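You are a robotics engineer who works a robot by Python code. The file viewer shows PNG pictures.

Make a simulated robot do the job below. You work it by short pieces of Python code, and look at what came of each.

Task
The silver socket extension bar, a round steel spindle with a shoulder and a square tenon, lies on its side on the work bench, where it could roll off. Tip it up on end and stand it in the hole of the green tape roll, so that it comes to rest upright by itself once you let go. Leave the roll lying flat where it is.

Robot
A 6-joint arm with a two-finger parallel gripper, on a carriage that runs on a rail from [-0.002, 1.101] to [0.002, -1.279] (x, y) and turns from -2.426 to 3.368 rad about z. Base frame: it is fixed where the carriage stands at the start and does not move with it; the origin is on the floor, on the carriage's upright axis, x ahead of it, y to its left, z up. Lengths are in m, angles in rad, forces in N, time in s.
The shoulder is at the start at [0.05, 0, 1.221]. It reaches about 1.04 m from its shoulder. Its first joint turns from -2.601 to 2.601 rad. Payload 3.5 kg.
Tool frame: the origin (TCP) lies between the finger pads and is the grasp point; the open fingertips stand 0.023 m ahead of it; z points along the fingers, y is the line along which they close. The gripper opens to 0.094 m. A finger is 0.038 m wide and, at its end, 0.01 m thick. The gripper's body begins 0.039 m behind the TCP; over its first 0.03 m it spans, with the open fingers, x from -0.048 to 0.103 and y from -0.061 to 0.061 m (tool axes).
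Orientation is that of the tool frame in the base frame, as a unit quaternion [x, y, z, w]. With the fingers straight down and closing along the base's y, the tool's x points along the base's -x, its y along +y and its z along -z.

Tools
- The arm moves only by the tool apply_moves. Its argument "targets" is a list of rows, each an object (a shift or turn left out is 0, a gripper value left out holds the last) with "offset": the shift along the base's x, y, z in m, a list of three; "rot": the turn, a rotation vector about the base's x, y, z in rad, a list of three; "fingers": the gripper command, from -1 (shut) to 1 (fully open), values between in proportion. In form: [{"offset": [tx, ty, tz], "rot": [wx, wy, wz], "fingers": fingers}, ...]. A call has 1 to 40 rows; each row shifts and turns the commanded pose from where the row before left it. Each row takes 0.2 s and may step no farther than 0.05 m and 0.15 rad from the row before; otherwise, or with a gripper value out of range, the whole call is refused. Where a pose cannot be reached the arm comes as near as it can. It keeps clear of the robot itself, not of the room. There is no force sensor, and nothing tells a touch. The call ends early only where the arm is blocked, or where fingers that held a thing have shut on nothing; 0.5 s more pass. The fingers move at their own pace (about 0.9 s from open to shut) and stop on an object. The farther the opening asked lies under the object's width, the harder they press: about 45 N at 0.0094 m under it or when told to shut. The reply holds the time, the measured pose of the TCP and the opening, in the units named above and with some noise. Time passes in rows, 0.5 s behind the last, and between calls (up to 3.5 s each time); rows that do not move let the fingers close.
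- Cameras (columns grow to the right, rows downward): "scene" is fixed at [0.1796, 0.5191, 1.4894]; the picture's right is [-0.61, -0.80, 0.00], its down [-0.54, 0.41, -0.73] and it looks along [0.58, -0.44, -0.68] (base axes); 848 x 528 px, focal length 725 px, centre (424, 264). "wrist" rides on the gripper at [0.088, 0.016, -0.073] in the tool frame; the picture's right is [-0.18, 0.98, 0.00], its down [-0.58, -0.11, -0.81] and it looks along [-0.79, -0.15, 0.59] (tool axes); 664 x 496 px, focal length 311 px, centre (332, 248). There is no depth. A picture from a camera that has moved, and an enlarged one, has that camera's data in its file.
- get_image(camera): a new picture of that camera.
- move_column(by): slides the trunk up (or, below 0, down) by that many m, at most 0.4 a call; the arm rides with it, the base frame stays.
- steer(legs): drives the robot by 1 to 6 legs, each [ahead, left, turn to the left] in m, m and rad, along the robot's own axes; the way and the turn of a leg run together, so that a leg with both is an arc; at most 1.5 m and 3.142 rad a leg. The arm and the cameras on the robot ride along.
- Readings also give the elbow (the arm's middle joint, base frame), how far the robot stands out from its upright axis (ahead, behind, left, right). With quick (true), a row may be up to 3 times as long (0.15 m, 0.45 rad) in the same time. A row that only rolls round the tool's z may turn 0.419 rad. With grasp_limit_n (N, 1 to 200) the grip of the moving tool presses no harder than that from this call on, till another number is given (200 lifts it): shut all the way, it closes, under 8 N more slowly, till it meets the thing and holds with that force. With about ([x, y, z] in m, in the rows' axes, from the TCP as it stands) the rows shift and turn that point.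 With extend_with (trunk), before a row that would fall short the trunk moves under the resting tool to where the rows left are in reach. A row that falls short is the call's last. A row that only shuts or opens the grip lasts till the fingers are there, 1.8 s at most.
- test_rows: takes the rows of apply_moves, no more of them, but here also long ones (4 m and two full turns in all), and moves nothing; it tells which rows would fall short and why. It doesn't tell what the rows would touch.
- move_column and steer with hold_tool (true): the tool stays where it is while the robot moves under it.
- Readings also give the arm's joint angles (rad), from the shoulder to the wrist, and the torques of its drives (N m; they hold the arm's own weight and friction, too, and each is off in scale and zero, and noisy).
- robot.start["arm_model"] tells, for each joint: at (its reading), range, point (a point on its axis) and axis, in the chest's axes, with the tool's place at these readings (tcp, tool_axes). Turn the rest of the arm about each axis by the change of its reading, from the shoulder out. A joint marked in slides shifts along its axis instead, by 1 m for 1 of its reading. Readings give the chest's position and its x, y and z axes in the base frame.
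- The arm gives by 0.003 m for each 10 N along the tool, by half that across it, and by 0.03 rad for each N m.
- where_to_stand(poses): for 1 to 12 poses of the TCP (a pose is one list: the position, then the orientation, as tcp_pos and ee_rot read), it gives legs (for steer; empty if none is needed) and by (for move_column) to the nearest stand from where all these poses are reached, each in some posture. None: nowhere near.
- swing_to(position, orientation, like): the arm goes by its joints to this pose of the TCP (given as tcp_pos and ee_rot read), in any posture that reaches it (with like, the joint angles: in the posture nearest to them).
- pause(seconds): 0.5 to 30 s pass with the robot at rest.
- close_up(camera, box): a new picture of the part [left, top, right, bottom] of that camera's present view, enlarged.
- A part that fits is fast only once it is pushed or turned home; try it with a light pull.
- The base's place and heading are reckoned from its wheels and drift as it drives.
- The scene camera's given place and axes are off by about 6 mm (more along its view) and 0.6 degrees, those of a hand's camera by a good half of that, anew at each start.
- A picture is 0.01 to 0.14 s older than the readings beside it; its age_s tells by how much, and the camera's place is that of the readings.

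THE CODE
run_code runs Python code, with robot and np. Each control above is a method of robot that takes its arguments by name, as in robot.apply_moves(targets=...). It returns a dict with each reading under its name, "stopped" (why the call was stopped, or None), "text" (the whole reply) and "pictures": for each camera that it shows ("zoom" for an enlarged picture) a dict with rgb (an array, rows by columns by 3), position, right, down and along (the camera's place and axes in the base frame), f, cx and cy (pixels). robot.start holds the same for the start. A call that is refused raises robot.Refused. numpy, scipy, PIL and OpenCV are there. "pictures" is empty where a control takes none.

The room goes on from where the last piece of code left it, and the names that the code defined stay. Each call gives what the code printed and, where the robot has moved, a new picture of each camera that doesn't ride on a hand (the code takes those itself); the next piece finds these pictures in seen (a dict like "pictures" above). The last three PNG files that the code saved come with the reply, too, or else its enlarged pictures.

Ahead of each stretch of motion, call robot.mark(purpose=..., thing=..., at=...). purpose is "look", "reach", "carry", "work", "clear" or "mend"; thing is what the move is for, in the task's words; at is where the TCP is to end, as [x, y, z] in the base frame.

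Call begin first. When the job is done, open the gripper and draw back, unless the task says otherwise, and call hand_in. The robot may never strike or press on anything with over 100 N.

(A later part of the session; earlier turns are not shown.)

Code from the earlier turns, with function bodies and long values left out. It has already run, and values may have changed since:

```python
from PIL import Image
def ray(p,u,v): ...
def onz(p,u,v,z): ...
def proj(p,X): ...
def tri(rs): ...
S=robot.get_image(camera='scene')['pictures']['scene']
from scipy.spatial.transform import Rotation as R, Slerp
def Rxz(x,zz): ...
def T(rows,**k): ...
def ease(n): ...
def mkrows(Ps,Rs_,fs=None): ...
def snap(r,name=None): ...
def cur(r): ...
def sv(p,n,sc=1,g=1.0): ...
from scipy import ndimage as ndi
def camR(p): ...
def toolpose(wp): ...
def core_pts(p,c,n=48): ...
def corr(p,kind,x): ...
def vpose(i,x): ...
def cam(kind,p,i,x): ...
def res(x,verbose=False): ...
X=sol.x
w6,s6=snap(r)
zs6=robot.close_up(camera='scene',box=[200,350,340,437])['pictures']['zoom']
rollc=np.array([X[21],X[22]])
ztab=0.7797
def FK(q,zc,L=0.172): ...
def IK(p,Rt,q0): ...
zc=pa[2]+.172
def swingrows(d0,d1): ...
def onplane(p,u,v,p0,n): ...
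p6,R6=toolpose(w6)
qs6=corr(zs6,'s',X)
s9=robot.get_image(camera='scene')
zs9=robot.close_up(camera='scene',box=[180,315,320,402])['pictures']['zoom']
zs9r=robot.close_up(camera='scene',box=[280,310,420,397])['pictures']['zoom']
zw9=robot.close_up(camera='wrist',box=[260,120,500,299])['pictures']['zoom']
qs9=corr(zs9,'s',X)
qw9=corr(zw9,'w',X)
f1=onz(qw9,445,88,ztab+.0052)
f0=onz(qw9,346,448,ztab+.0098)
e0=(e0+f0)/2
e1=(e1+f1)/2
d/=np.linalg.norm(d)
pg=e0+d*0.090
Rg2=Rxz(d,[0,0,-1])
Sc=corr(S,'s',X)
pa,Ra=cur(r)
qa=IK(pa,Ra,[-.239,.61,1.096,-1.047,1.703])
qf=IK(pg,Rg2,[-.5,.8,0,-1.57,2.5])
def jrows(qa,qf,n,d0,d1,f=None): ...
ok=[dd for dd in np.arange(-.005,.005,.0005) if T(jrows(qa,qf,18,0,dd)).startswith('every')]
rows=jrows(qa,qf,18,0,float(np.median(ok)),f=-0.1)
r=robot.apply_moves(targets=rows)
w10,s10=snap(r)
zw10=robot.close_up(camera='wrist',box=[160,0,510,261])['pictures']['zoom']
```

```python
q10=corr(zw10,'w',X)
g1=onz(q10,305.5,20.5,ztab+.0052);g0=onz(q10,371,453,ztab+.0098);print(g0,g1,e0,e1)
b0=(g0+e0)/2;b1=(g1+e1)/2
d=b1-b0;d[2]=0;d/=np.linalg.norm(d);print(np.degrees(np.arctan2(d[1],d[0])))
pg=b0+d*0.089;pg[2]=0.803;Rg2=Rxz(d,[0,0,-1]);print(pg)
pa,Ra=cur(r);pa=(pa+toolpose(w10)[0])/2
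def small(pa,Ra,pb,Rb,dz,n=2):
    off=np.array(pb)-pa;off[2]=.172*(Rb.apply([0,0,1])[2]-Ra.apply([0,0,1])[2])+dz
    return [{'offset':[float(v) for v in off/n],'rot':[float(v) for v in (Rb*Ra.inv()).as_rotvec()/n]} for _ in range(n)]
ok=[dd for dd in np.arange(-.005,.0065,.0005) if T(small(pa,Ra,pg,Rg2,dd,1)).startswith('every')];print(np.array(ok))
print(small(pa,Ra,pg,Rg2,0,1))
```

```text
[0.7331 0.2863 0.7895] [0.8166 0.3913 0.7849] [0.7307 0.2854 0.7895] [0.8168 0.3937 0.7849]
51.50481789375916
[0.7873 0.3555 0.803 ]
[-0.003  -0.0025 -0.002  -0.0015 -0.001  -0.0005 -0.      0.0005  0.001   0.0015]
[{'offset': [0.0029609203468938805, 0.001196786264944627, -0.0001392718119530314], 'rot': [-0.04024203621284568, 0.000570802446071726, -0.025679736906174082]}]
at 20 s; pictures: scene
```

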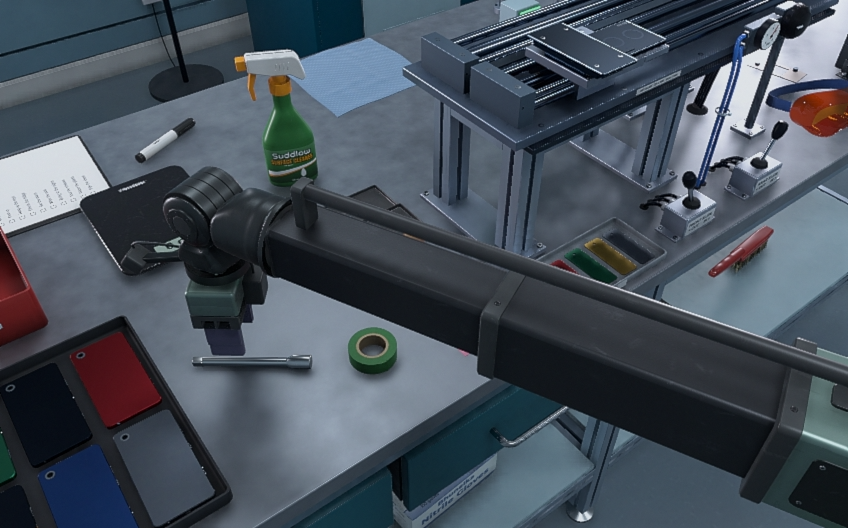

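```python
robot.mark(purpose='mend',thing='silver socket extension bar',at=[float(v) for v in pg])
r=robot.apply_moves(targets=small(pa,Ra,pg,Rg2,-0.0005,1));print(r['text'])
pa,Ra=cur(r)
if (Ra*Rg2.inv()).magnitude()<0.015:
    zprev=np.mean([0.8029,0.8042,0.8030])
    znow=np.mean([pa[2],toolpose(robot.get_image(camera='wrist')['pictures']['wrist'])[0][2],r['chest position'][2]-.1723]);print(znow)
    r=robot.move_column(by=float(zprev-0.0002-znow));print(r['text'])
    w11,s11=snap(r)
    zs11=robot.close_up(camera='scene',box=[180,315,320,402])['pictures']['zoom'];sv(zs11,'a.png',1,.7)
```

```text
clock: 20.1
tcp_pos: [0.7856, 0.3558, 0.8602]
ee_rot: [0.901, 0.435, 0.0, 0.0]
width: 0.0427
joint angles: [-0.45, 0.0, 0.209, 0.209, 0.0, -1.569, 2.69]
joint torques: [0.11, -0.06, -0.01, -0.06, 0.05, 0.0, 0.01]
elbow: [0.6985, 0.3151, 1.0313]
joints allow a turn about the tool's z of: [0.175, -5.585]
trunk travel left (down, up): [-0.557, 0.413]
robot x, y, heading: [-0.0002, 0.0035, 0.002]
stands out: [0.882, 0.287, 1.311, 1.489]
chest position: [0.0001, 0.0006, 1.0328]
chest axes: [[1.0, 0.0, 0.0], [0.0, 1.0, 0.0001], [0.0, -0.0001, 1.0]]
0.8601089983844691
clock: 21.6
tcp_pos: [0.7869, 0.3567, 0.8024]
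ee_rot: [0.901, 0.435, 0.0, 0.0]
width: 0.0427
joint angles: [-0.45, 0.0, 0.209, 0.209, 0.002, -1.569, 2.69]
joint torques: [0.39, -0.07, -0.11, -0.08, 0.09, 0.03, -0.02]
elbow: [0.6947, 0.3115, 0.9774]
trunk travel left (down, up): [-0.5, 0.47]
robot x, y, heading: [-0.0002, 0.0035, 0.002]
stands out: [0.881, 0.287, 1.311, 1.489]
chest position: [-0.001, 0.0006, 0.9757]
chest axes: [[1.0, 0.0, 0.0], [0.0, 1.0, 0.0], [0.0, 0.0, 1.0]]
stopped: the arm was blocked; the commanded pose is now the measured one
at 22 s; pictures: scene, w9.png, a.png
```

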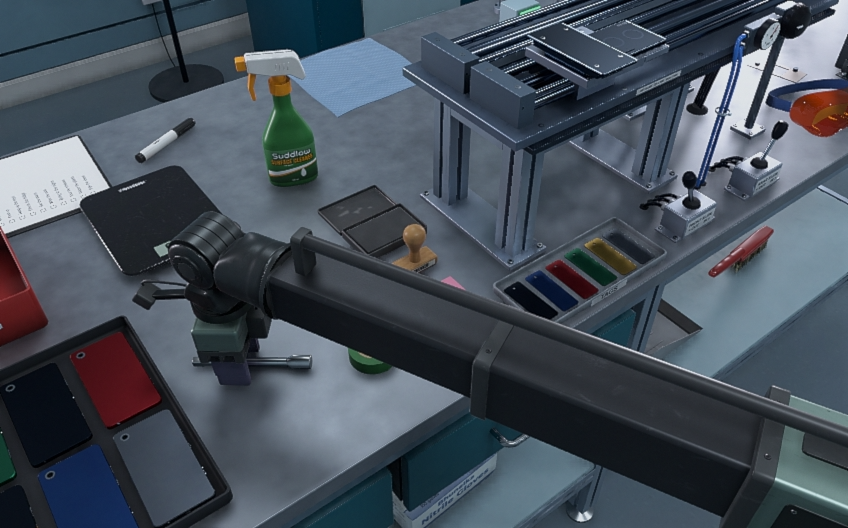

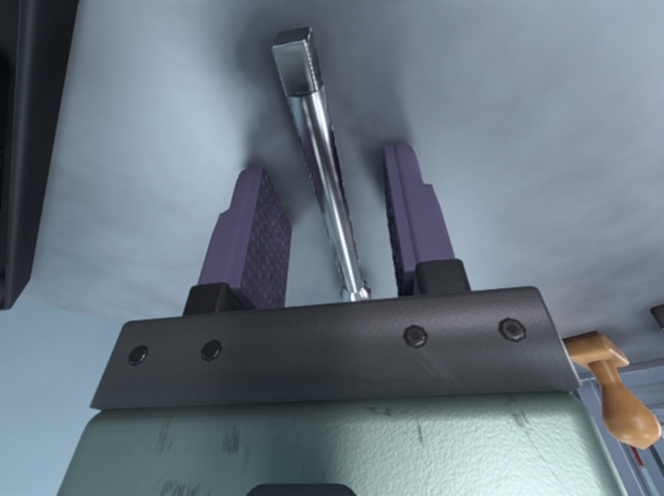

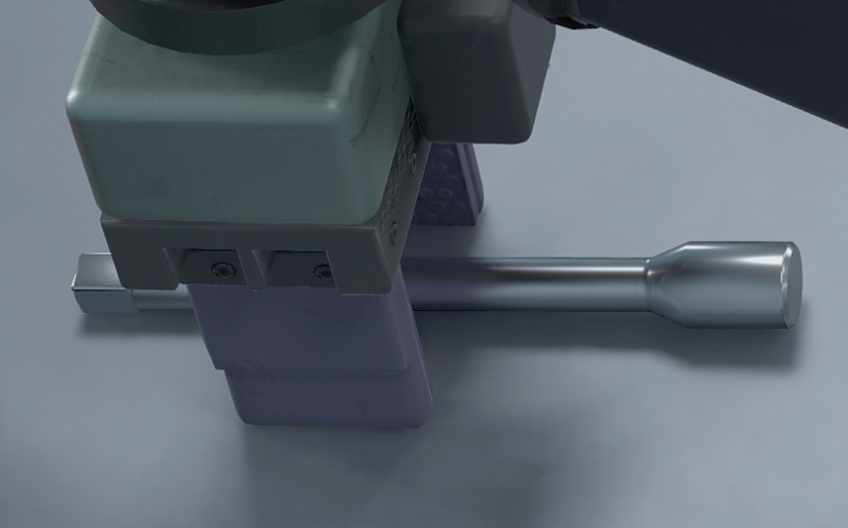

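```python
ztab=0.780
robot.mark(purpose='mend',thing='silver socket extension bar',at=[float(v) for v in pg])
r=robot.apply_moves(targets=[{'fingers':-1}],grasp_limit_n=25);print(r['text'])
r12=r
w12,s12=snap(r,'w.png')
zw12=robot.close_up(camera='wrist',box=[200,15,440,194])['pictures']['zoom']
zs12=robot.close_up(camera='scene',box=[180,315,320,402])['pictures']['zoom']
if 0.008<r['width']<0.0125:
    robot.mark(purpose='carry',thing='silver socket extension bar',at=[0.6884,0.1984,0.869])
    r=robot.move_column(by=0.05);print(r['text'])
    w13,s13=snap(r,'w.png')
    zw13=robot.close_up(camera='wrist',box=[200,15,440,194])['pictures']['zoom']
    zs13=robot.close_up(camera='scene',box=[175,290,315,377])['pictures']['zoom']
    Image.fromarray(np.hstack([zw12['rgb'],zw13['rgb']])).save('a.png');sv(zs12,'b.png',1,.7);sv(zs13,'c.png',1,.7)
```

```text
clock: 23.5
tcp_pos: [0.7868, 0.3567, 0.8024]
ee_rot: [0.901, 0.435, 0.0, 0.0]
width: 0.0105
joint angles: [-0.45, 0.0, 0.209, 0.209, 0.002, -1.569, 2.69]
joint torques: [-0.06, -0.06, -0.02, -0.02, 0.01, 0.0, 0.0]
elbow: [0.6947, 0.3115, 0.9774]
joints allow a turn about the tool's z of: [0.175, -5.585]
trunk travel left (down, up): [-0.5, 0.47]
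robot x, y, heading: [-0.0002, 0.0035, 0.002]
stands out: [0.881, 0.287, 1.311, 1.489]
chest position: [-0.001, 0.0006, 0.9757]
chest axes: [[1.0, 0.0, 0.0], [0.0, 1.0, 0.0], [0.0, 0.0, 1.0]]
clock: 24.7
tcp_pos: [0.7863, 0.3563, 0.8532]
ee_rot: [0.901, 0.435, 0.001, 0.0]
width: 0.0105
joint angles: [-0.45, 0.0, 0.209, 0.209, 0.002, -1.569, 2.69]
joint torques: [0.11, -0.07, 0.03, 0.08, 0.0, -0.01, -0.01]
elbow: [0.6976, 0.3089, 1.0262]
trunk travel left (down, up): [-0.55, 0.42]
robot x, y, heading: [-0.0002, 0.0035, 0.002]
stands out: [0.881, 0.287, 1.311, 1.489]
chest position: [0.0006, -0.0002, 1.0255]
chest axes: [[1.0, 0.0, -0.0001], [0.0, 1.0, 0.0], [0.0001, 0.0, 1.0]]
at 25 s; pictures: scene, a.png, b.png, c.png
```

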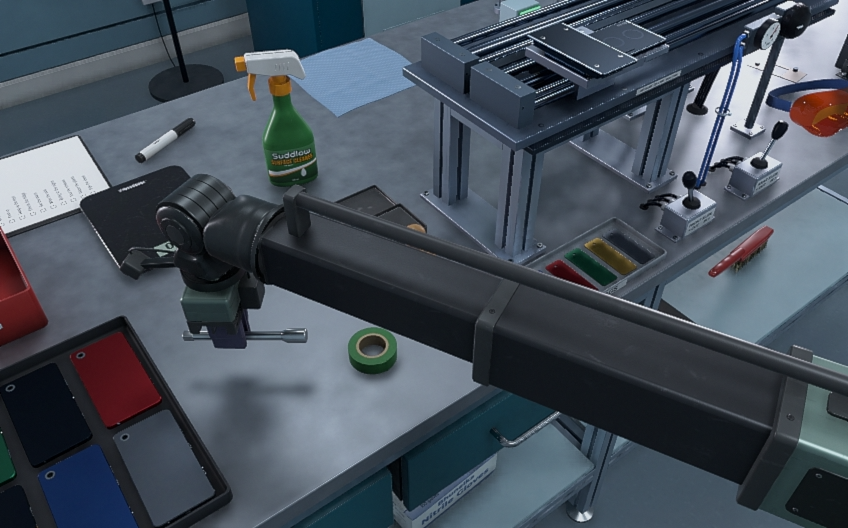

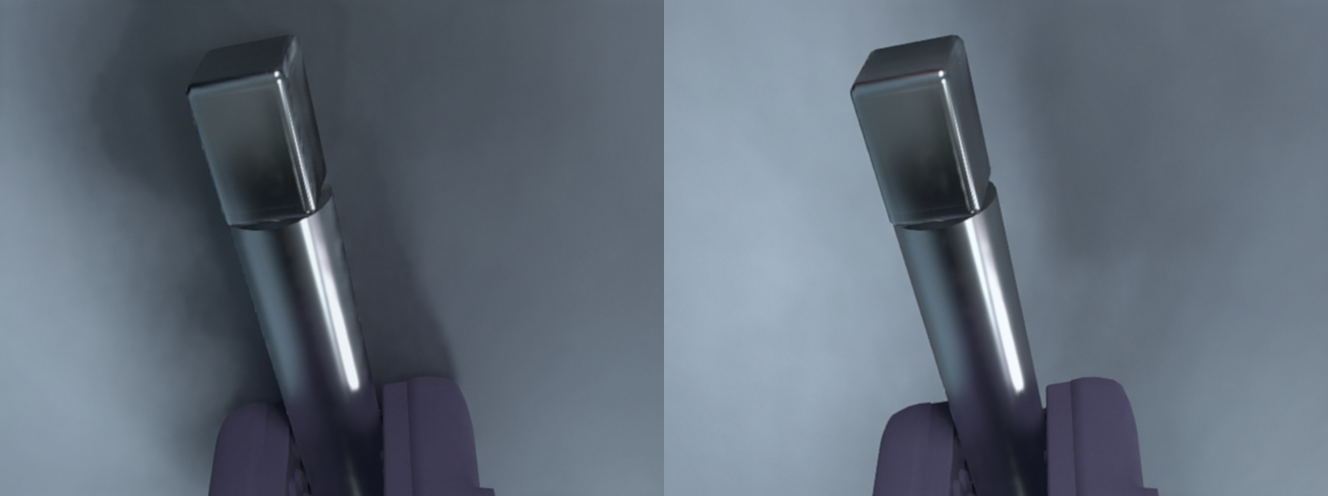

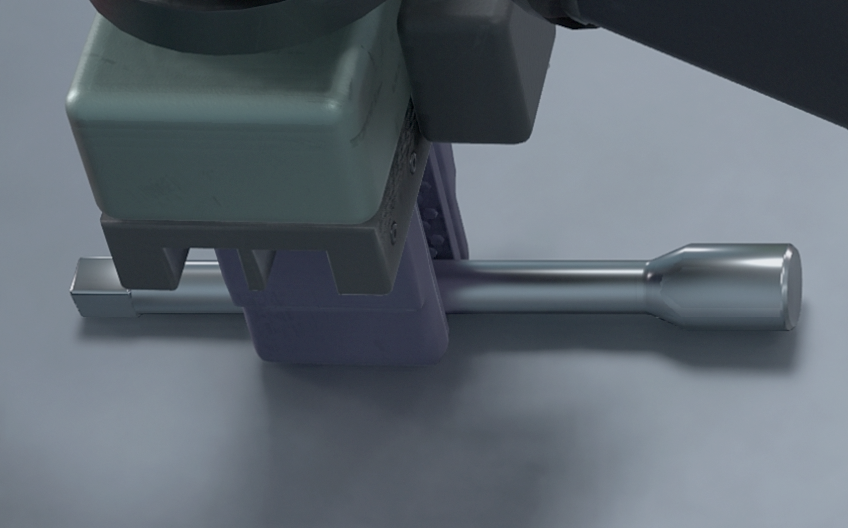

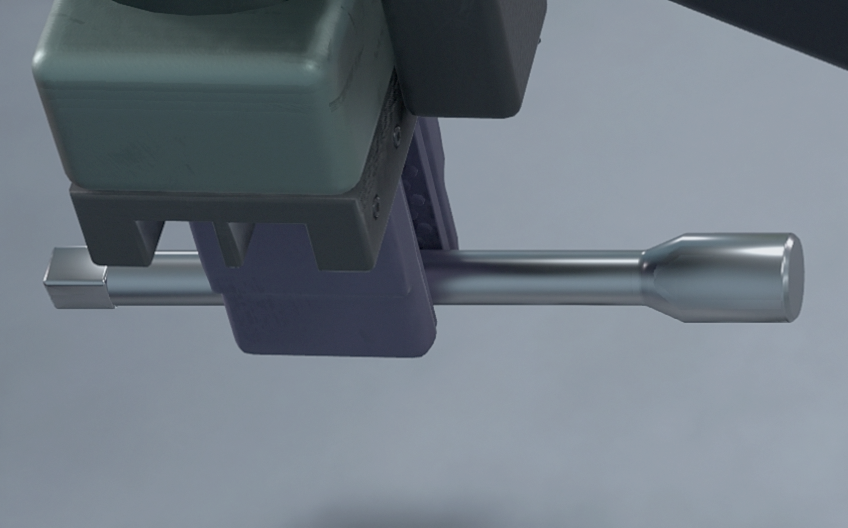

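```python
p13,R13=cur(r);p13=(p13+toolpose(w13)[0])/2
qs13=corr(zs13,'s',X);pts=[]
for uv in [(110,278),(642,277),(795,277.5)]:
    Pw=onplane(qs13,*uv,p13,R13.apply([0,1,0]));pts.append(R13.inv().apply(Pw-p13));print(pts[-1])
up_t=pts[0]-pts[2];up_t/=np.linalg.norm(up_t);tilt=np.arcsin(up_t[2]);bot_t=pts[2];print(np.degrees(tilt))
psi=np.radians(51.5)
Rf=Rxz([0,0,1],[np.cos(psi),np.sin(psi),0])*R.from_rotvec([0,tilt,0])
pf=np.r_[rollc,ztab]-Rf.apply(bot_t);print(pf)
LW=0.170
wa=p13-R13.apply([0,0,LW]);wf=pf-Rf.apply([0,0,LW]);wf[2]=wa[2]
slr=Slerp([0,1],R.concatenate([R13,Rf]))
def pose(u):
    Rt=slr(u);return wa+(wf-wa)*u+Rt.apply([0,0,LW]),Rt
for u in np.linspace(0,1,11):
    p_,R_=pose(u);print(round(u,1),p_,p_+R_.apply(bot_t))
def trows(u0,u1,n,d0,d1):
    e=ease(n);po=[pose(min(1,u0+(u1-u0)*u)) for u in e];Ps=[a.copy() for a,b in po]
    for i in range(1,len(Ps)): Ps[i][2]+=d0*(1-e[i])+d1*e[i]
    return mkrows(Ps,[b for a,b in po],[-1]*len(Ps))
def window(f):
    ok=[dd for dd in np.arange(-.005,.0051,.0005) if T(f(dd)).startswith('every')];print(np.array(ok));return float(np.median(ok))
d0=window(lambda dd:trows(0,.05,2,dd,dd));d1=window(lambda dd:trows(0,.45,14,d0,dd))
robot.mark(purpose='carry',thing='silver socket extension bar',at=[float(v) for v in pf])
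r=robot.apply_moves(targets=trows(0,.45,14,d0,d1));print(r['text'])
w14,s14=snap(r,'w.png')
zw14=robot.close_up(camera='wrist',box=[200,15,440,194])['pictures']['zoom']
Image.fromarray(np.hstack([zw13['rgb'],zw14['rgb']])).save('a.png')
```

```text
[0.0484 0.     0.0191]
[-0.0592  0.      0.0152]
[-0.0899  0.      0.0143]
1.9760234900776228
[0.6886 0.1989 0.8694]
0.0 [0.7861 0.3555 0.8536] [0.7302 0.2851 0.8391]
0.1 [0.7827 0.3478 0.8558] [0.7289 0.2801 0.8272]
0.2 [0.7788 0.3396 0.8624] [0.7286 0.2763 0.8203]
0.3 [0.7741 0.3302 0.873 ] [0.7287 0.2731 0.8186]
0.4 [0.7681 0.3193 0.8876] [0.7287 0.2697 0.8222]
0.5 [0.7605 0.3064 0.9056] [0.7281 0.2656 0.8309]
0.6 [0.751  0.291  0.9266] [0.7264 0.26   0.8446]
0.7 [0.7392 0.2727 0.9502] [0.7231 0.2524 0.8629]
0.8 [0.725  0.2514 0.9756] [0.7177 0.2423 0.8853]
0.9 [0.7081 0.2269 1.0023] [0.7099 0.2291 0.9113]
1.0 [0.6886 0.1989 1.0295] [0.6994 0.2125 0.9401]
[-0.003  -0.0025 -0.002  -0.0015 -0.001  -0.0005 -0.      0.0005  0.001   0.0015  0.002   0.0025]
[-0.005  -0.0045 -0.004  -0.003  -0.002  -0.0015 -0.001  -0.0005 -0.      0.0005  0.001   0.0015  0.002   0.0025]
clock: 27.9
tcp_pos: [0.7639, 0.3134, 0.8954]
ee_rot: [0.843, 0.408, 0.316, -0.152]
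width: 0.0105
joint angles: [-0.335, 0.0, 0.141, 0.141, 0.436, -0.981, 2.442]
joint torques: [-0.09, -0.07, 0.12, 0.2, 0.5, 0.7, 0.0]
elbow: [0.6007, 0.193, 1.0274]
joints allow a turn about the tool's z of: [0.524, -5.411]
trunk travel left (down, up): [-0.55, 0.42]
robot x, y, heading: [-0.0002, 0.0035, 0.002]
stands out: [0.81, 0.287, 1.311, 1.489]
chest position: [-0.0, -0.0006, 1.0268]
chest axes: [[1.0, 0.0, -0.0001], [0.0, 1.0, 0.0], [0.0001, 0.0, 1.0]]
at 28 s; pictures: scene, w.png, a.png
```

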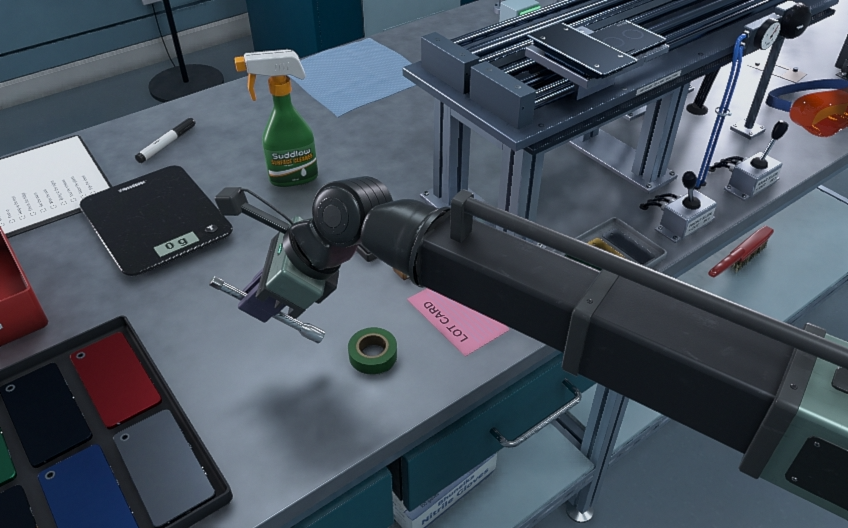

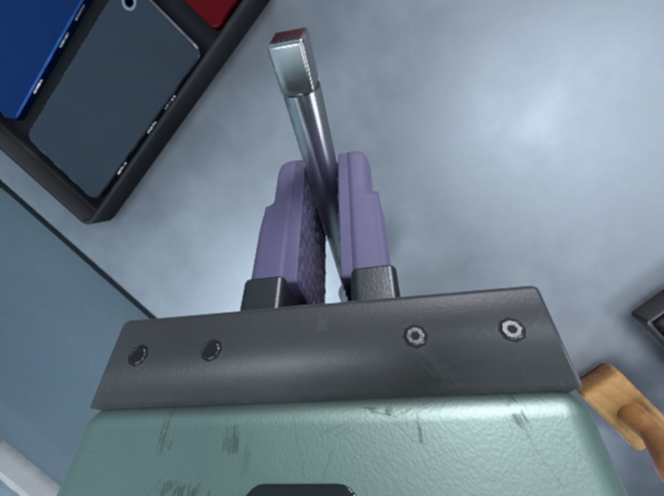

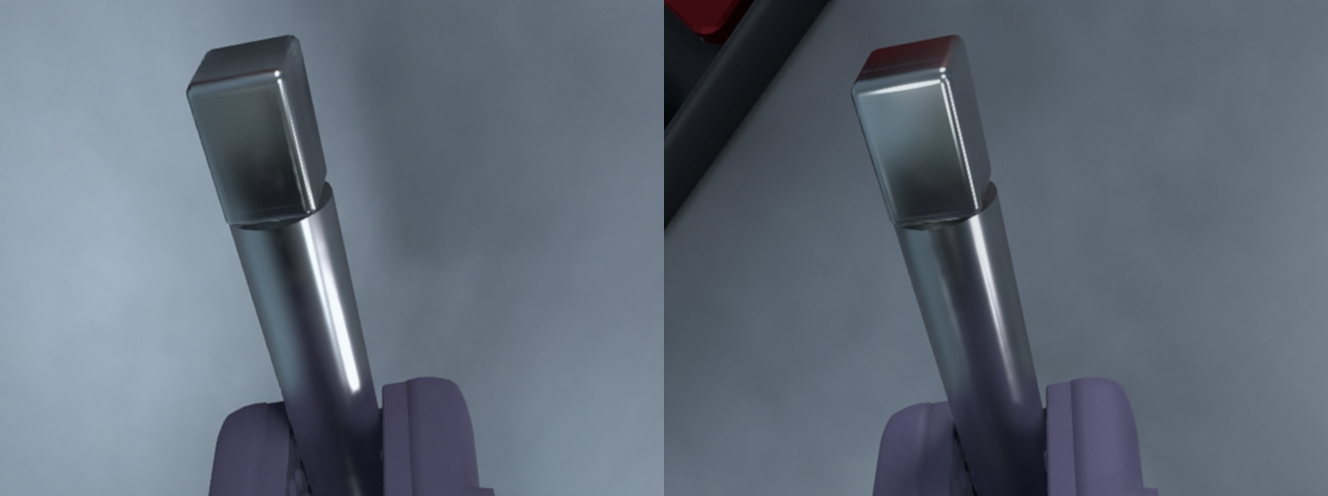

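```python
def window(f):
    ds=np.arange(-.005,.0051,.0005);ok=np.array([T(f(dd)).startswith('every') for dd in ds]);print(ds[ok])
    lab,n=ndi.label(ok);k=1+np.argmax([np.sum(lab==i+1) for i in range(n)]);return float(np.mean(ds[lab==k]))
d1=window(lambda dd:trows(.45,1,17,0,dd))
robot.mark(purpose='carry',thing='silver socket extension bar',at=[float(v) for v in pf])
r=robot.apply_moves(targets=trows(.45,1,17,0,d1));print(r['text'])
w15,s15=snap(r,'w.png')
zw15=robot.close_up(camera='wrist',box=[200,15,440,194])['pictures']['zoom']
Image.fromarray(np.hstack([zw13['rgb'],zw15['rgb']])).save('a.png')
p_,R_=cur(r);print('bottom',p_+R_.apply(bot_t),'up',R_.apply(up_t))
c=proj(Sc,p_+R_.apply([-.015,0,.016]))
zs15=robot.close_up(camera='scene',box=[int(c[0]-90),int(c[1]-72),int(c[0]+141),int(c[1]+72)])['pictures']['zoom'];sv(zs15,'b.png',2,.8)
```

```text
[-0.0005 -0.      0.0005  0.001   0.0015  0.002   0.0025  0.003   0.0035  0.004 ]
clock: 31.7
tcp_pos: [0.6889, 0.1988, 1.0294]
ee_rot: [0.625, 0.301, 0.649, -0.313]
width: 0.0105
joint angles: [-0.12, 0.0, 0.068, 0.068, 1.623, -0.775, 1.534]
joint torques: [0.29, -0.08, 0.06, 0.03, 1.06, -0.13, -0.02]
elbow: [0.4815, 0.0506, 1.0243]
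joints allow a turn about the tool's z of: [1.396, -4.538]
trunk travel left (down, up): [-0.55, 0.42]
robot x, y, heading: [-0.0002, 0.0035, 0.002]
stands out: [0.715, 0.287, 1.311, 1.489]
chest position: [0.0006, -0.0009, 1.0238]
chest axes: [[1.0, 0.0, -0.0001], [0.0, 1.0, 0.0], [0.0001, 0.0, 1.0]]
bottom [0.6999 0.2127 0.9401] up [-0.0017 -0.003   1.    ]
at 32 s; pictures: scene, w.png, a.png, b.png
```

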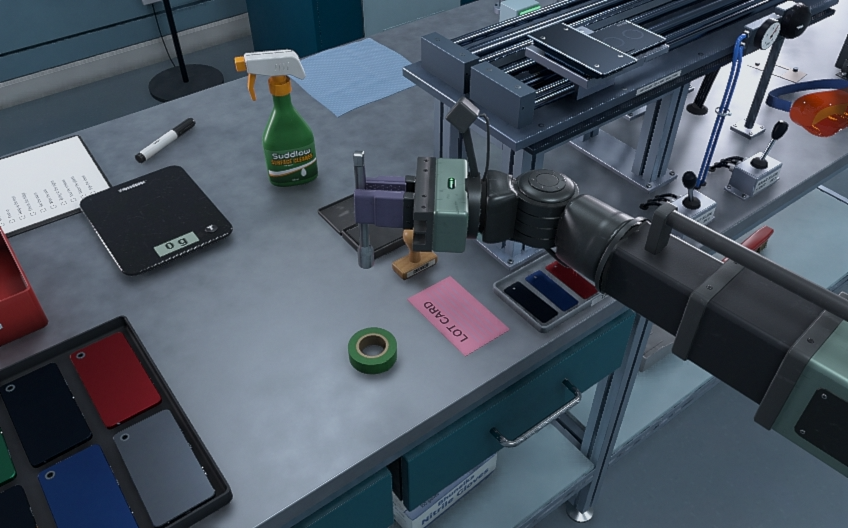

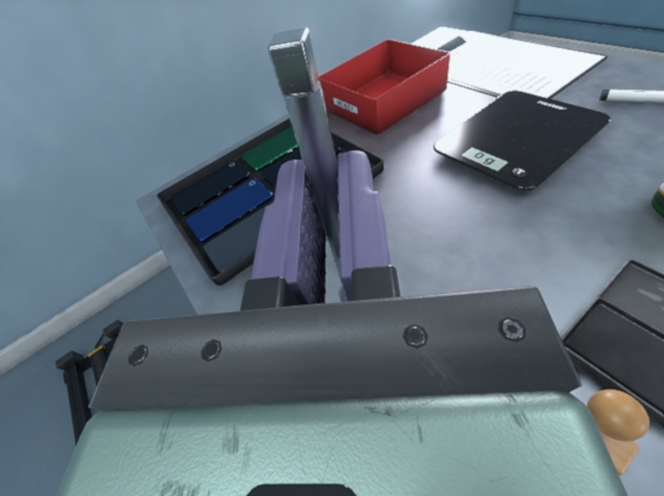

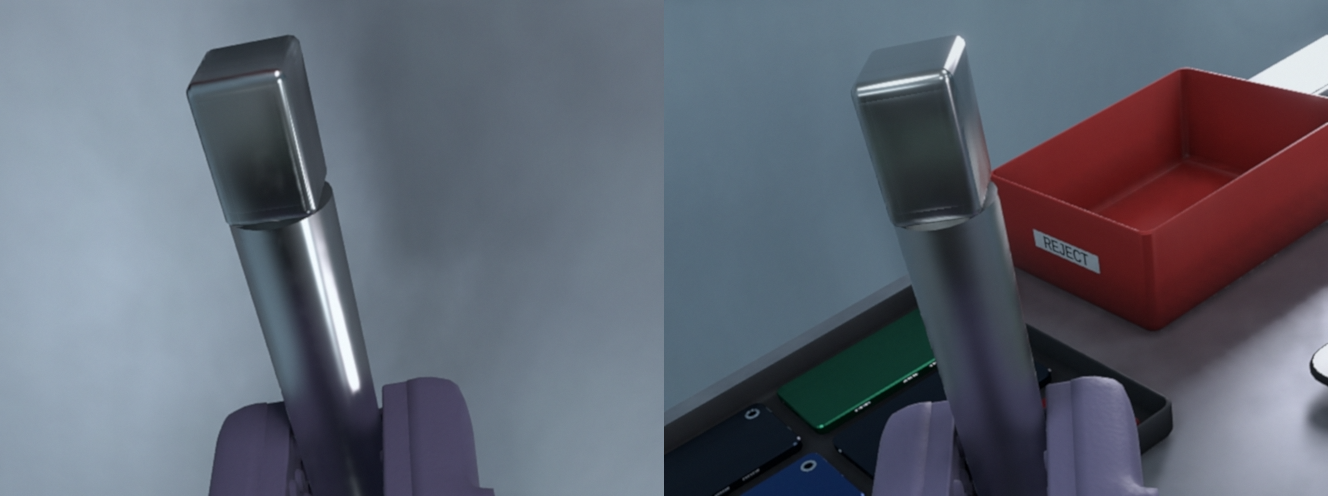

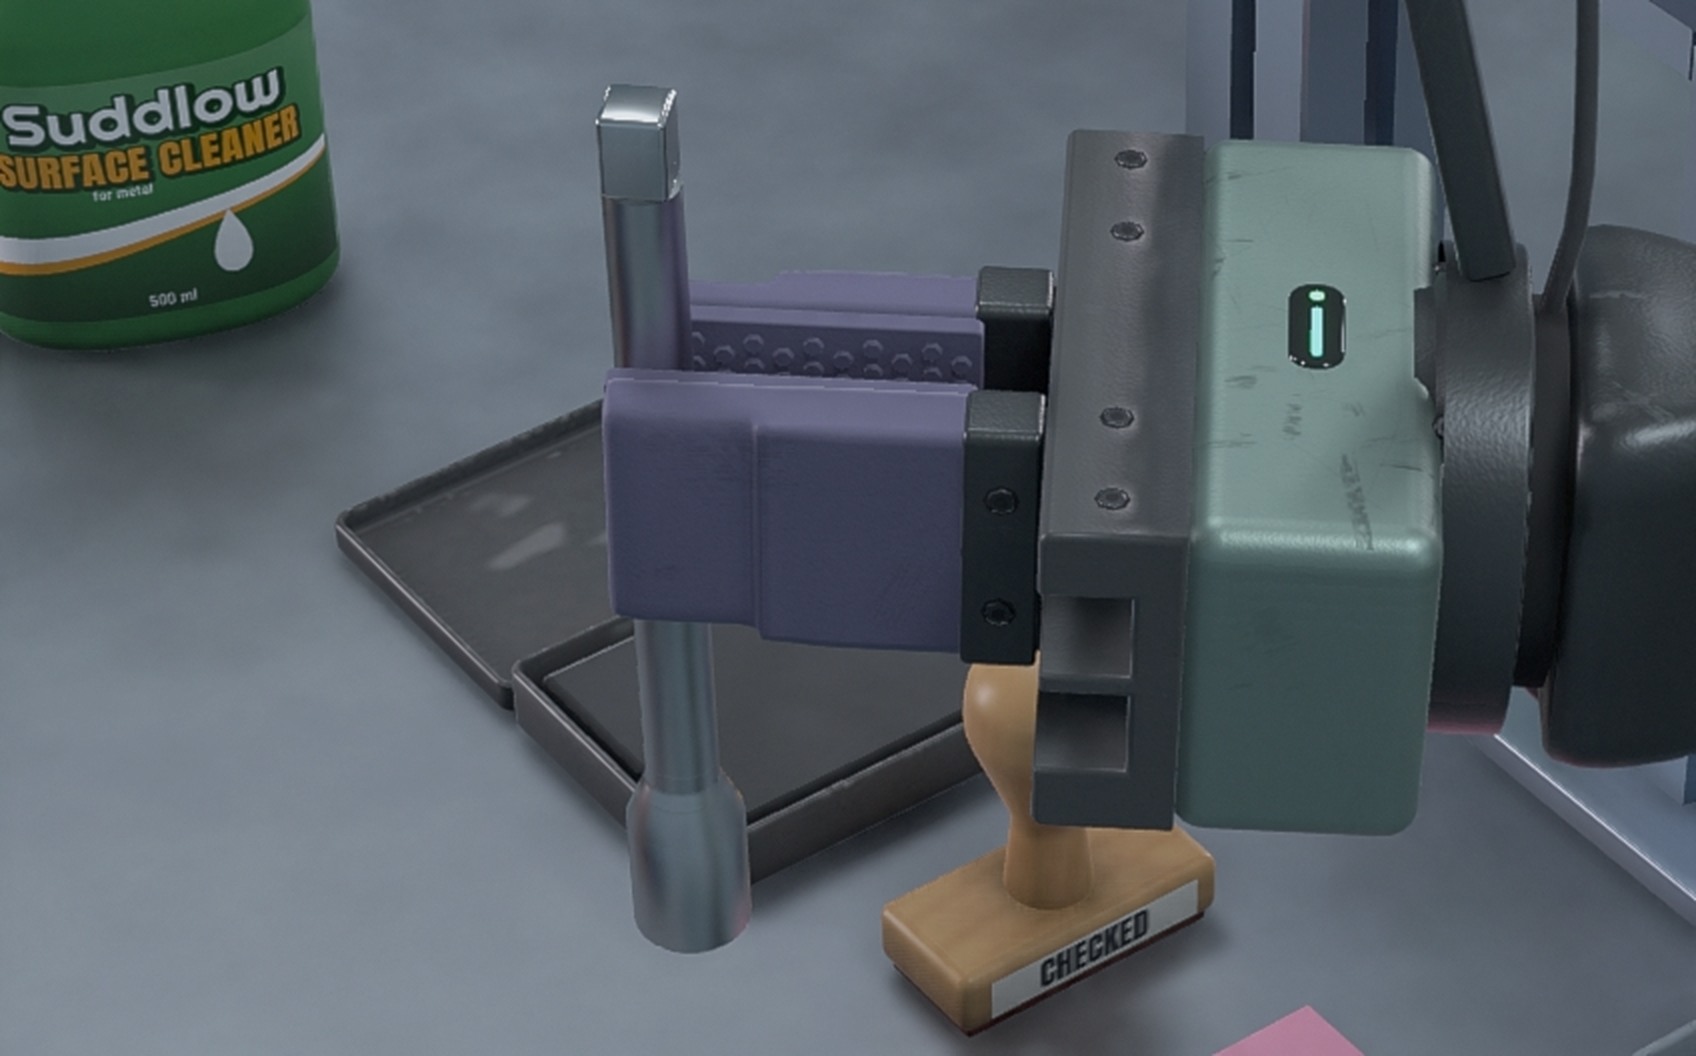

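```python
qs15=corr(zs15,'s',X);n=R_.apply([0,1,0])
A=onplane(qs15,321.5,91,p_,n);B=onplane(qs15,346.3,455,p_,n);print(A,B,(A-B)/np.linalg.norm(A-B))
if np.linalg.norm(B[:2]-rollc)<0.004:
    robot.mark(purpose='carry',thing='silver socket extension bar',at=[float(v) for v in pf])
    r=robot.move_column(by=-0.135);print(r['text'])
    w16,s16=snap(r,'w.png')
    p_,R_=cur(r);print('bottom',p_+R_.apply(bot_t),'up',R_.apply(up_t))
    zs16=robot.close_up(camera='scene',box=[280,300,420,387])['pictures']['zoom'];sv(zs16,'b.png',1,.8)
    qs16=corr(zs16,'s',X);print(proj(qs16,p_+R_.apply(bot_t)),proj(qs16,np.r_[rollc,.799]))
```

```text
[0.6985 0.2108 1.0763] [0.6992 0.2119 0.9407] [-0.0055 -0.0078  1.    ]
clock: 33.7
tcp_pos: [0.6871, 0.1995, 0.8965]
ee_rot: [0.627, 0.3, 0.648, -0.311]
width: 0.0105
joint angles: [-0.12, 0.0, 0.068, 0.068, 1.621, -0.775, 1.536]
joint torques: [0.11, -0.05, -0.12, -0.11, 0.91, -0.05, 0.03]
elbow: [0.4808, 0.0501, 0.8901]
trunk travel left (down, up): [-0.415, 0.555]
robot x, y, heading: [-0.0002, 0.0035, 0.002]
stands out: [0.715, 0.287, 1.311, 1.489]
chest position: [0.0001, 0.0007, 0.8899]
chest axes: [[1.0, 0.0, -0.0001], [0.0, 1.0, 0.0], [0.0001, 0.0, 1.0]]
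bottom [0.6978 0.213  0.8071] up [0.0015 0.     1.    ]
[560.1814 256.1589] [560.269  275.9749]
at 34 s; pictures: scene, w.png, b.png
```

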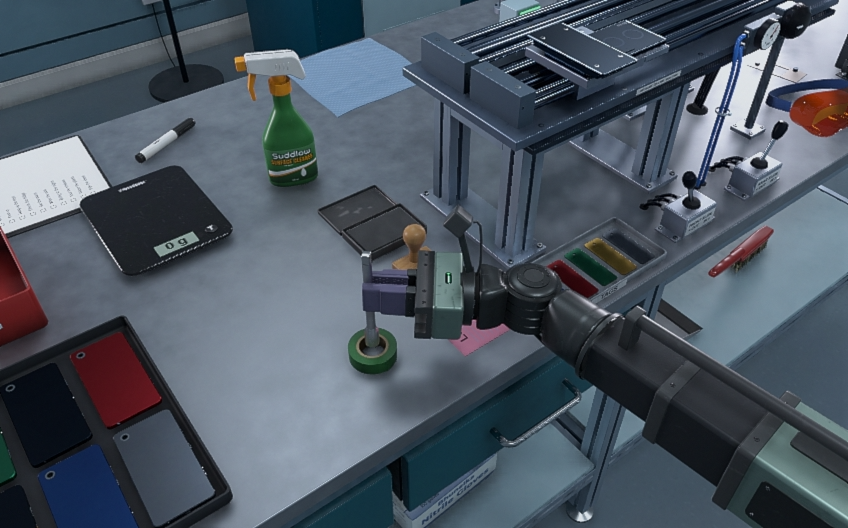

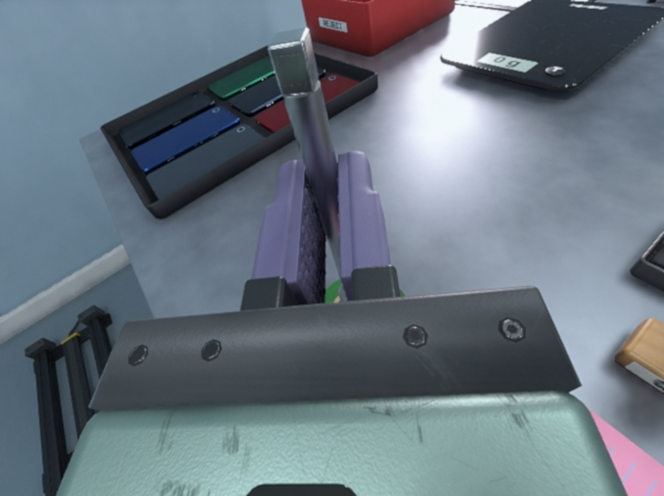

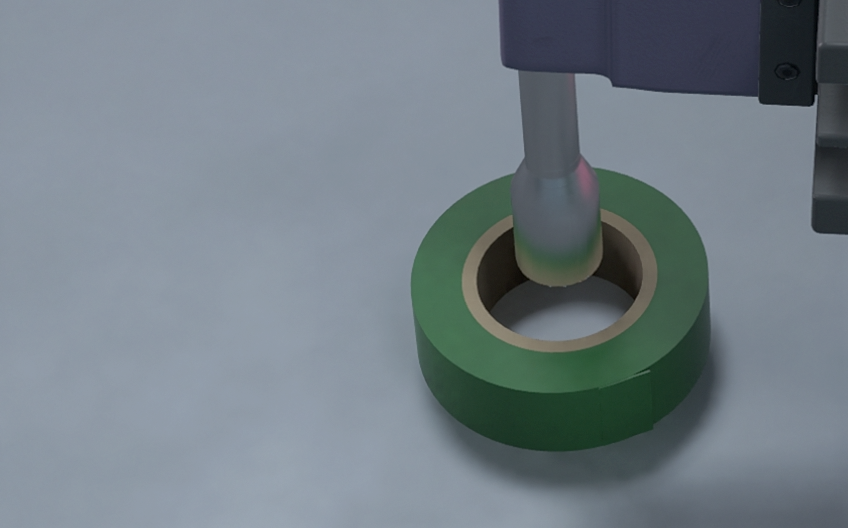

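```python
robot.mark(purpose='carry',thing='silver socket extension bar',at=[float(v) for v in pf])
r=robot.move_column(by=-0.0268);print(r['text'])
w17,s17=snap(r,'w.png')
p_,R_=cur(r);print('bottom',p_+R_.apply(bot_t),'up',R_.apply(up_t))
zs17=robot.close_up(camera='scene',box=[280,300,420,387])['pictures']['zoom'];sv(zs17,'b.png',1,.7)
zw17=robot.close_up(camera='wrist',box=[200,15,440,194])['pictures']['zoom']
Image.fromarray(np.hstack([zw15['rgb'],zw17['rgb']])).save('a.png')
zs17b=robot.close_up(camera='scene',box=[280,258,480,383])['pictures']['zoom'];sv(zs17b,'c.png',1,.7)
```

```text
clock: 34.5
tcp_pos: [0.6887, 0.1995, 0.8703]
ee_rot: [0.624, 0.299, 0.651, -0.312]
width: 0.0105
joint angles: [-0.12, 0.0, 0.068, 0.068, 1.628, -0.775, 1.529]
joint torques: [-0.13, -0.06, 1.84, 1.47, -0.24, -0.09, 0.07]
elbow: [0.4826, 0.0519, 0.8631]
trunk travel left (down, up): [-0.388, 0.582]
robot x, y, heading: [-0.0002, 0.0035, 0.002]
stands out: [0.715, 0.287, 1.311, 1.489]
chest position: [-0.0, -0.0007, 0.8636]
chest axes: [[1.0, 0.0, 0.0008], [0.0, 1.0, 0.0002], [-0.0008, -0.0002, 1.0]]
bottom [0.7    0.2136 0.7811] up [-0.0049 -0.0062  1.    ]
at 34 s; pictures: scene, b.png, a.png, c.png
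```

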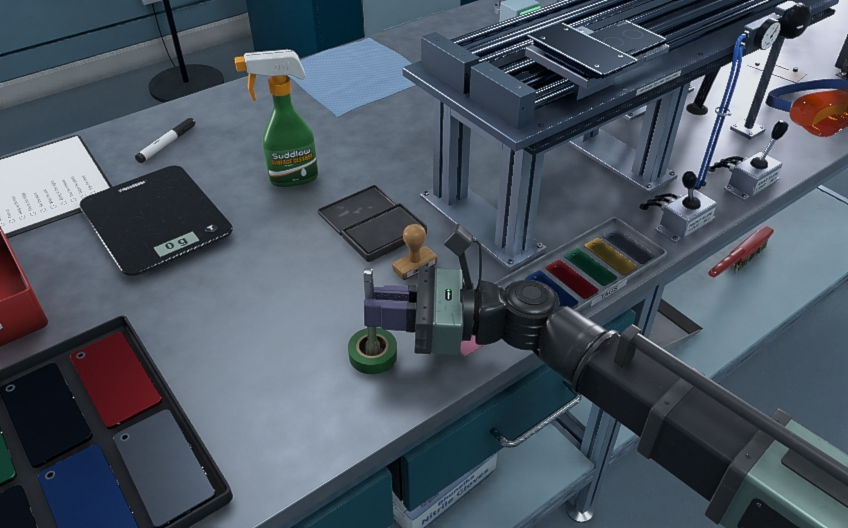

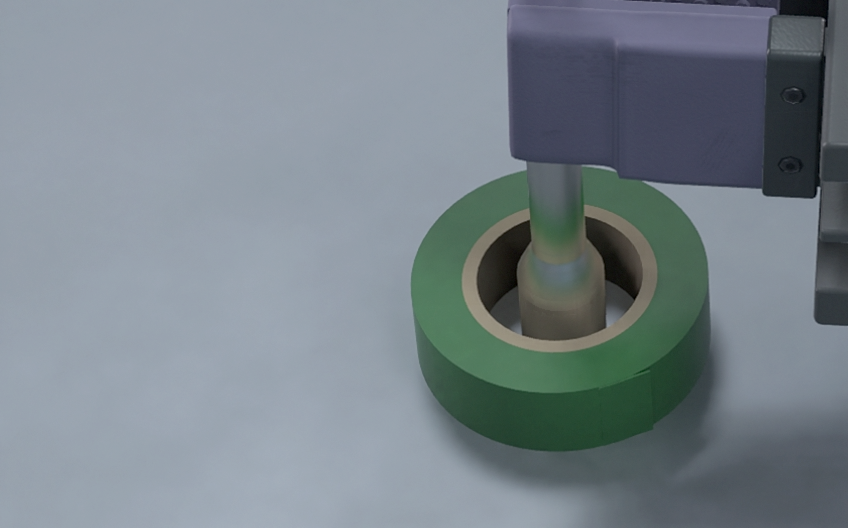

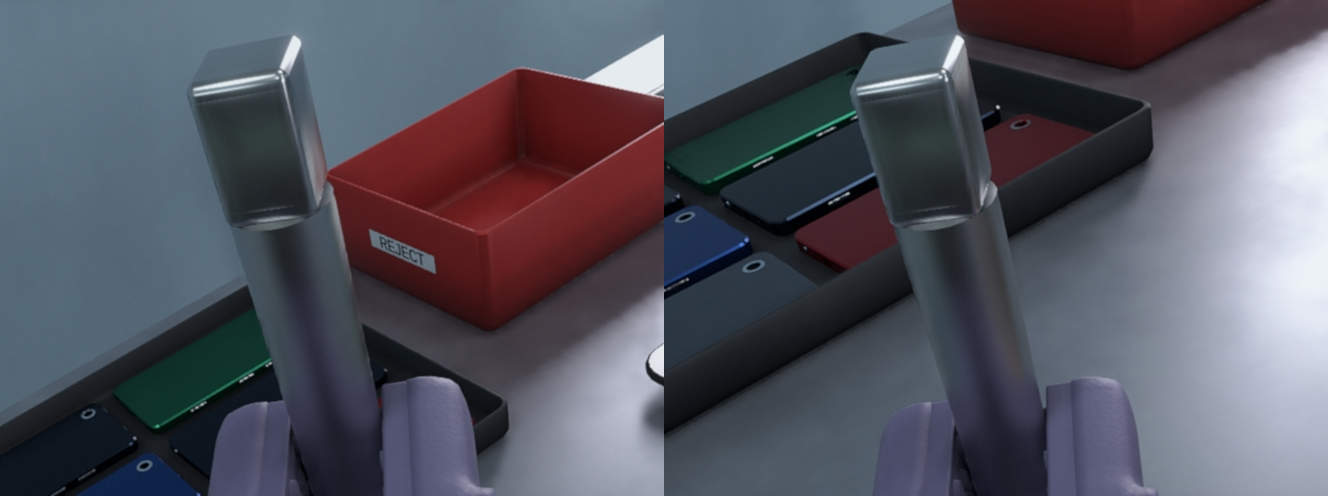

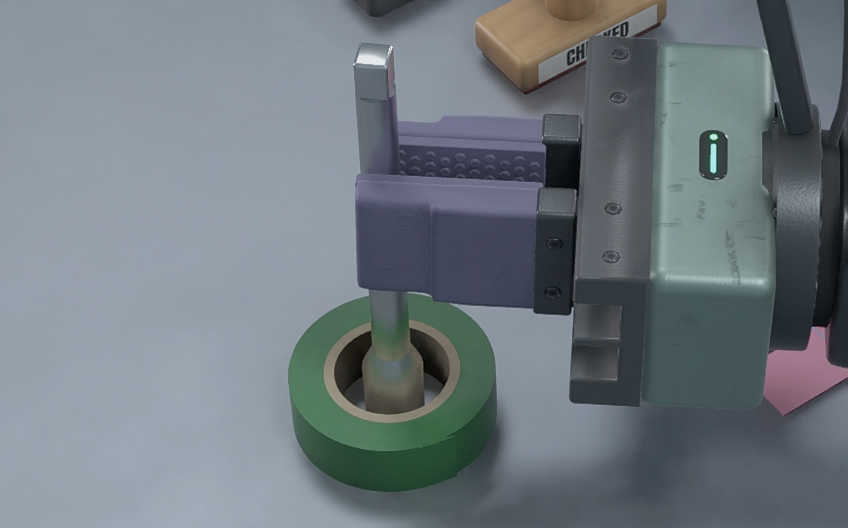

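```python
back=-np.array([np.cos(psi),np.sin(psi),0])
robot.mark(purpose='clear',thing='silver socket extension bar',at=[float(v) for v in p_])
r=robot.move_column(by=0.001);print(r['text'])
if r['joint torques'][4]>0.3:
    r=robot.apply_moves(targets=[{'fingers':0.2}]);print(r['text'])
w18,s18=snap(r,'w.png')
zs18=robot.close_up(camera='scene',box=[280,258,480,383])['pictures']['zoom'];sv(zs18,'c.png',1,.7)
```

```text
clock: 35.0
tcp_pos: [0.6888, 0.1995, 0.8703]
ee_rot: [0.624, 0.3, 0.65, -0.312]
width: 0.0105
joint angles: [-0.12, 0.0, 0.068, 0.068, 1.628, -0.777, 1.529]
joint torques: [0.25, -0.03, -0.51, -0.42, 0.52, -0.09, -0.03]
elbow: [0.4824, 0.0512, 0.8629]
trunk travel left (down, up): [-0.389, 0.581]
robot x, y, heading: [-0.0002, 0.0035, 0.002]
stands out: [0.715, 0.287, 1.311, 1.489]
chest position: [0.0005, -0.0005, 0.8641]
chest axes: [[1.0, 0.0, 0.0001], [0.0, 1.0, 0.0001], [-0.0001, -0.0001, 1.0]]
clock: 36.0
tcp_pos: [0.6889, 0.1995, 0.8702]
ee_rot: [0.628, 0.302, 0.646, -0.31]
width: 0.0561
joint angles: [-0.12, 0.0, 0.068, 0.068, 1.614, -0.775, 1.539]
joint torques: [-0.02, -0.08, 0.33, 0.17, 0.85, -0.06, -0.01]
elbow: [0.4815, 0.0538, 0.8668]
joints allow a turn about the tool's z of: [1.396, -4.538]
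trunk travel left (down, up): [-0.389, 0.581]
robot x, y, heading: [-0.0002, 0.0035, 0.002]
stands out: [0.733, 0.287, 1.311, 1.489]
chest position: [-0.0008, 0.001, 0.8647]
chest axes: [[1.0, 0.0, 0.0], [0.0, 1.0, 0.0], [0.0, 0.0, 1.0]]
at 36 s; pictures: scene, w.png, c.png
```

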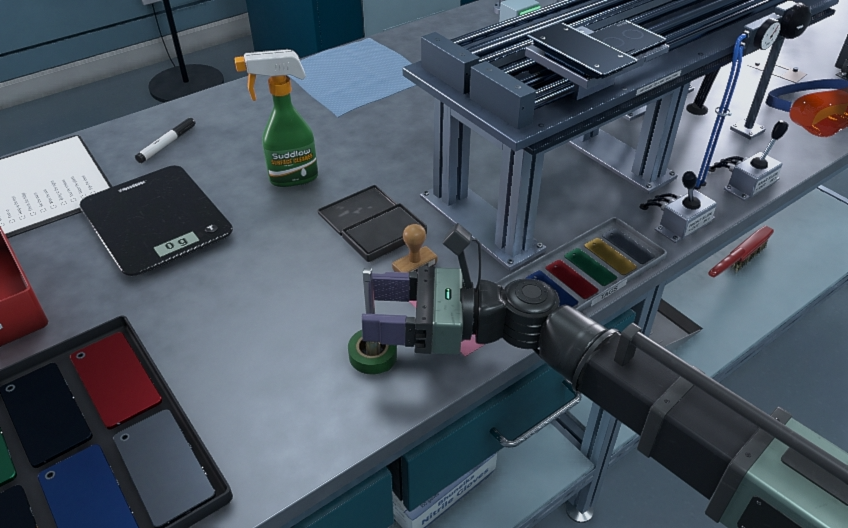

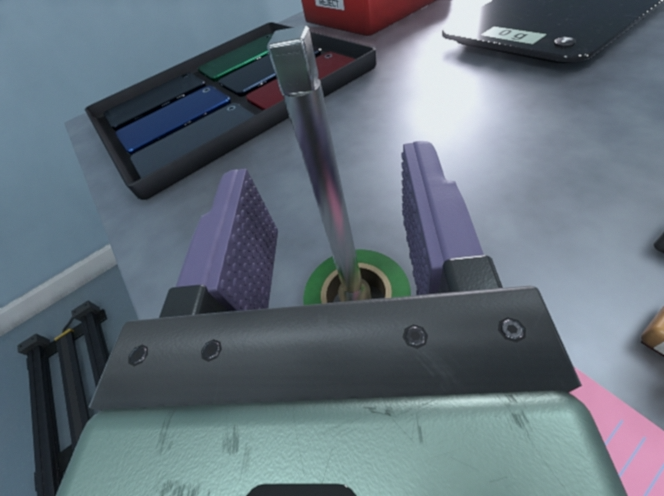

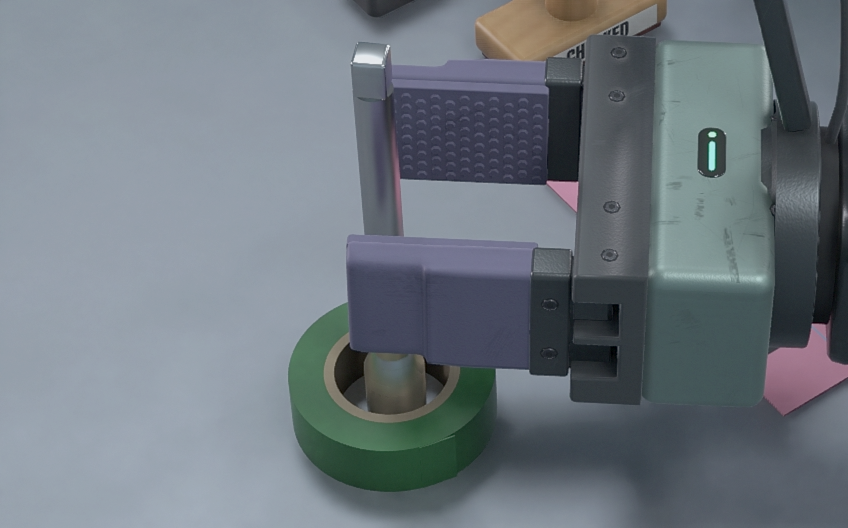

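```python
p_,R_=cur(r)
def brows(dd):
    e=ease(8);Ps=[p_+back*0.08*u+np.array([0,0,dd if i else 0]) for i,u in enumerate(e)]
    return mkrows(Ps,[R_]*9,[1]*9)
dd=window(brows)
robot.mark(purpose='clear',thing='silver socket extension bar',at=[float(v) for v in p_+back*0.08+[0,0,0.10]])
r=robot.apply_moves(targets=brows(dd));print(r['text'])
if np.linalg.norm(np.array(r['tcp_pos'])-p_)>0.04:
    r=robot.move_column(by=0.10);print(r['text'])
w19,s19=snap(r,'w.png')
zs19=robot.close_up(camera='scene',box=[280,258,480,383])['pictures']['zoom'];sv(zs19,'c.png',1,.7)
q19=corr(zs19,'s',X);print(proj(q19,[.6997,.213,.78+.1505]),proj(q19,[.6997,.213,.80]))
```

```text
[-0.002  -0.0015 -0.001  -0.0005 -0.      0.0005  0.001   0.0015  0.002   0.0025]
clock: 38.0
tcp_pos: [0.6384, 0.1351, 0.8711]
ee_rot: [0.628, 0.302, 0.646, -0.31]
width: 0.094
joint angles: [-0.003, 0.0, 0.04, 0.04, 1.609, -0.892, 1.546]
joint torques: [0.11, -0.04, -0.17, -0.13, 0.95, -0.1, 0.0]
elbow: [0.4316, 0.0014, 0.8682]
joints allow a turn about the tool's z of: [1.396, -4.538]
trunk travel left (down, up): [-0.389, 0.581]
robot x, y, heading: [-0.0002, 0.0035, 0.002]
stands out: [0.698, 0.287, 1.311, 1.489]
chest position: [-0.0008, 0.001, 0.8647]
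chest axes: [[1.0, 0.0, 0.0], [0.0, 1.0, 0.0], [0.0, 0.0, 1.0]]
clock: 39.4
tcp_pos: [0.638, 0.1349, 0.9723]
ee_rot: [0.627, 0.301, 0.648, -0.31]
width: 0.094
joint angles: [-0.003, 0.0, 0.04, 0.04, 1.614, -0.894, 1.543]
joint torques: [-0.19, -0.06, 0.04, -0.03, 0.89, 0.02, 0.0]
elbow: [0.4324, 0.0018, 0.9667]
trunk travel left (down, up): [-0.489, 0.481]
robot x, y, heading: [-0.0002, 0.0035, 0.002]
stands out: [0.698, 0.287, 1.311, 1.489]
chest position: [-0.0008, -0.0014, 0.9644]
chest axes: [[1.0, 0.0, 0.0001], [0.0, 1.0, 0.0001], [-0.0001, -0.0001, 1.0]]
[364.0707  50.1235] [390.2642 367.4311]
at 39 s; pictures: scene, w.png, c.png
```

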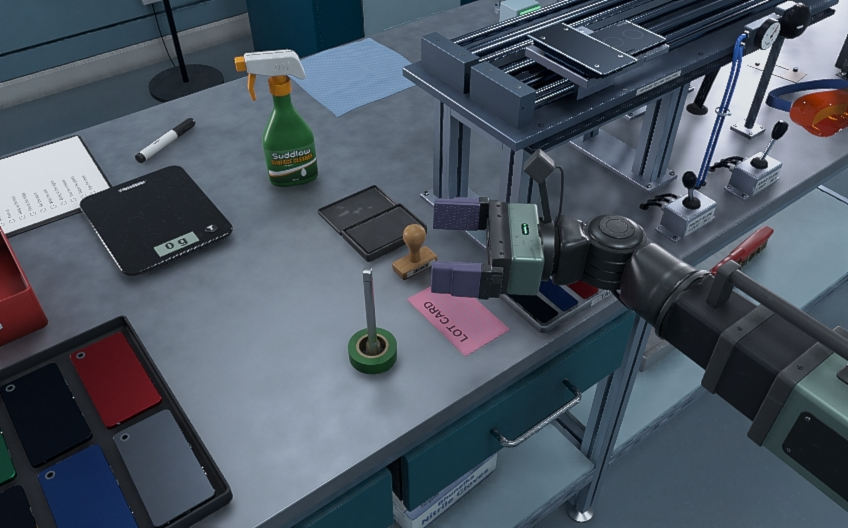

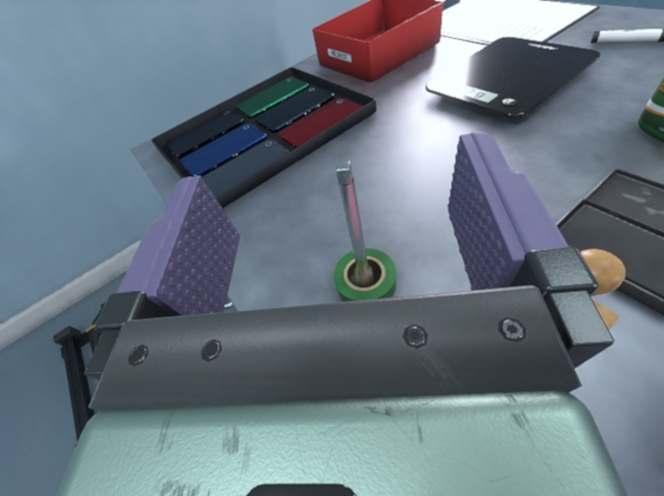

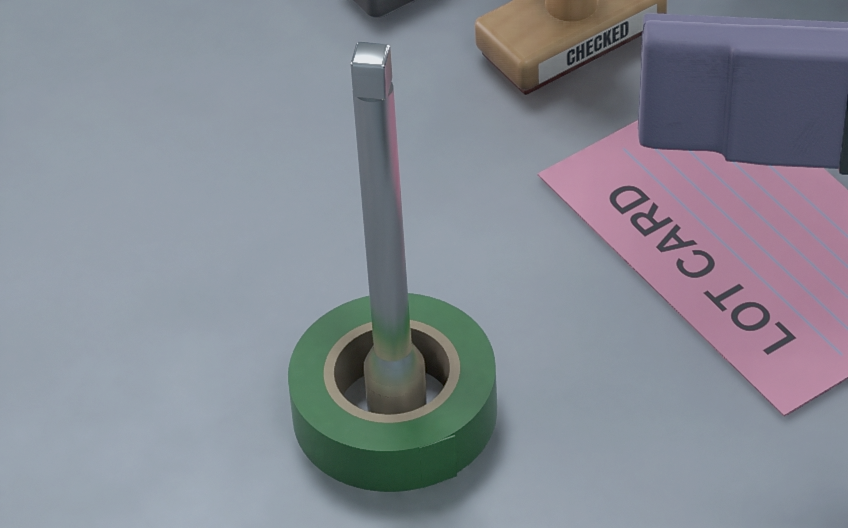

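Request:
hand_in()

```text
Handed in.
```

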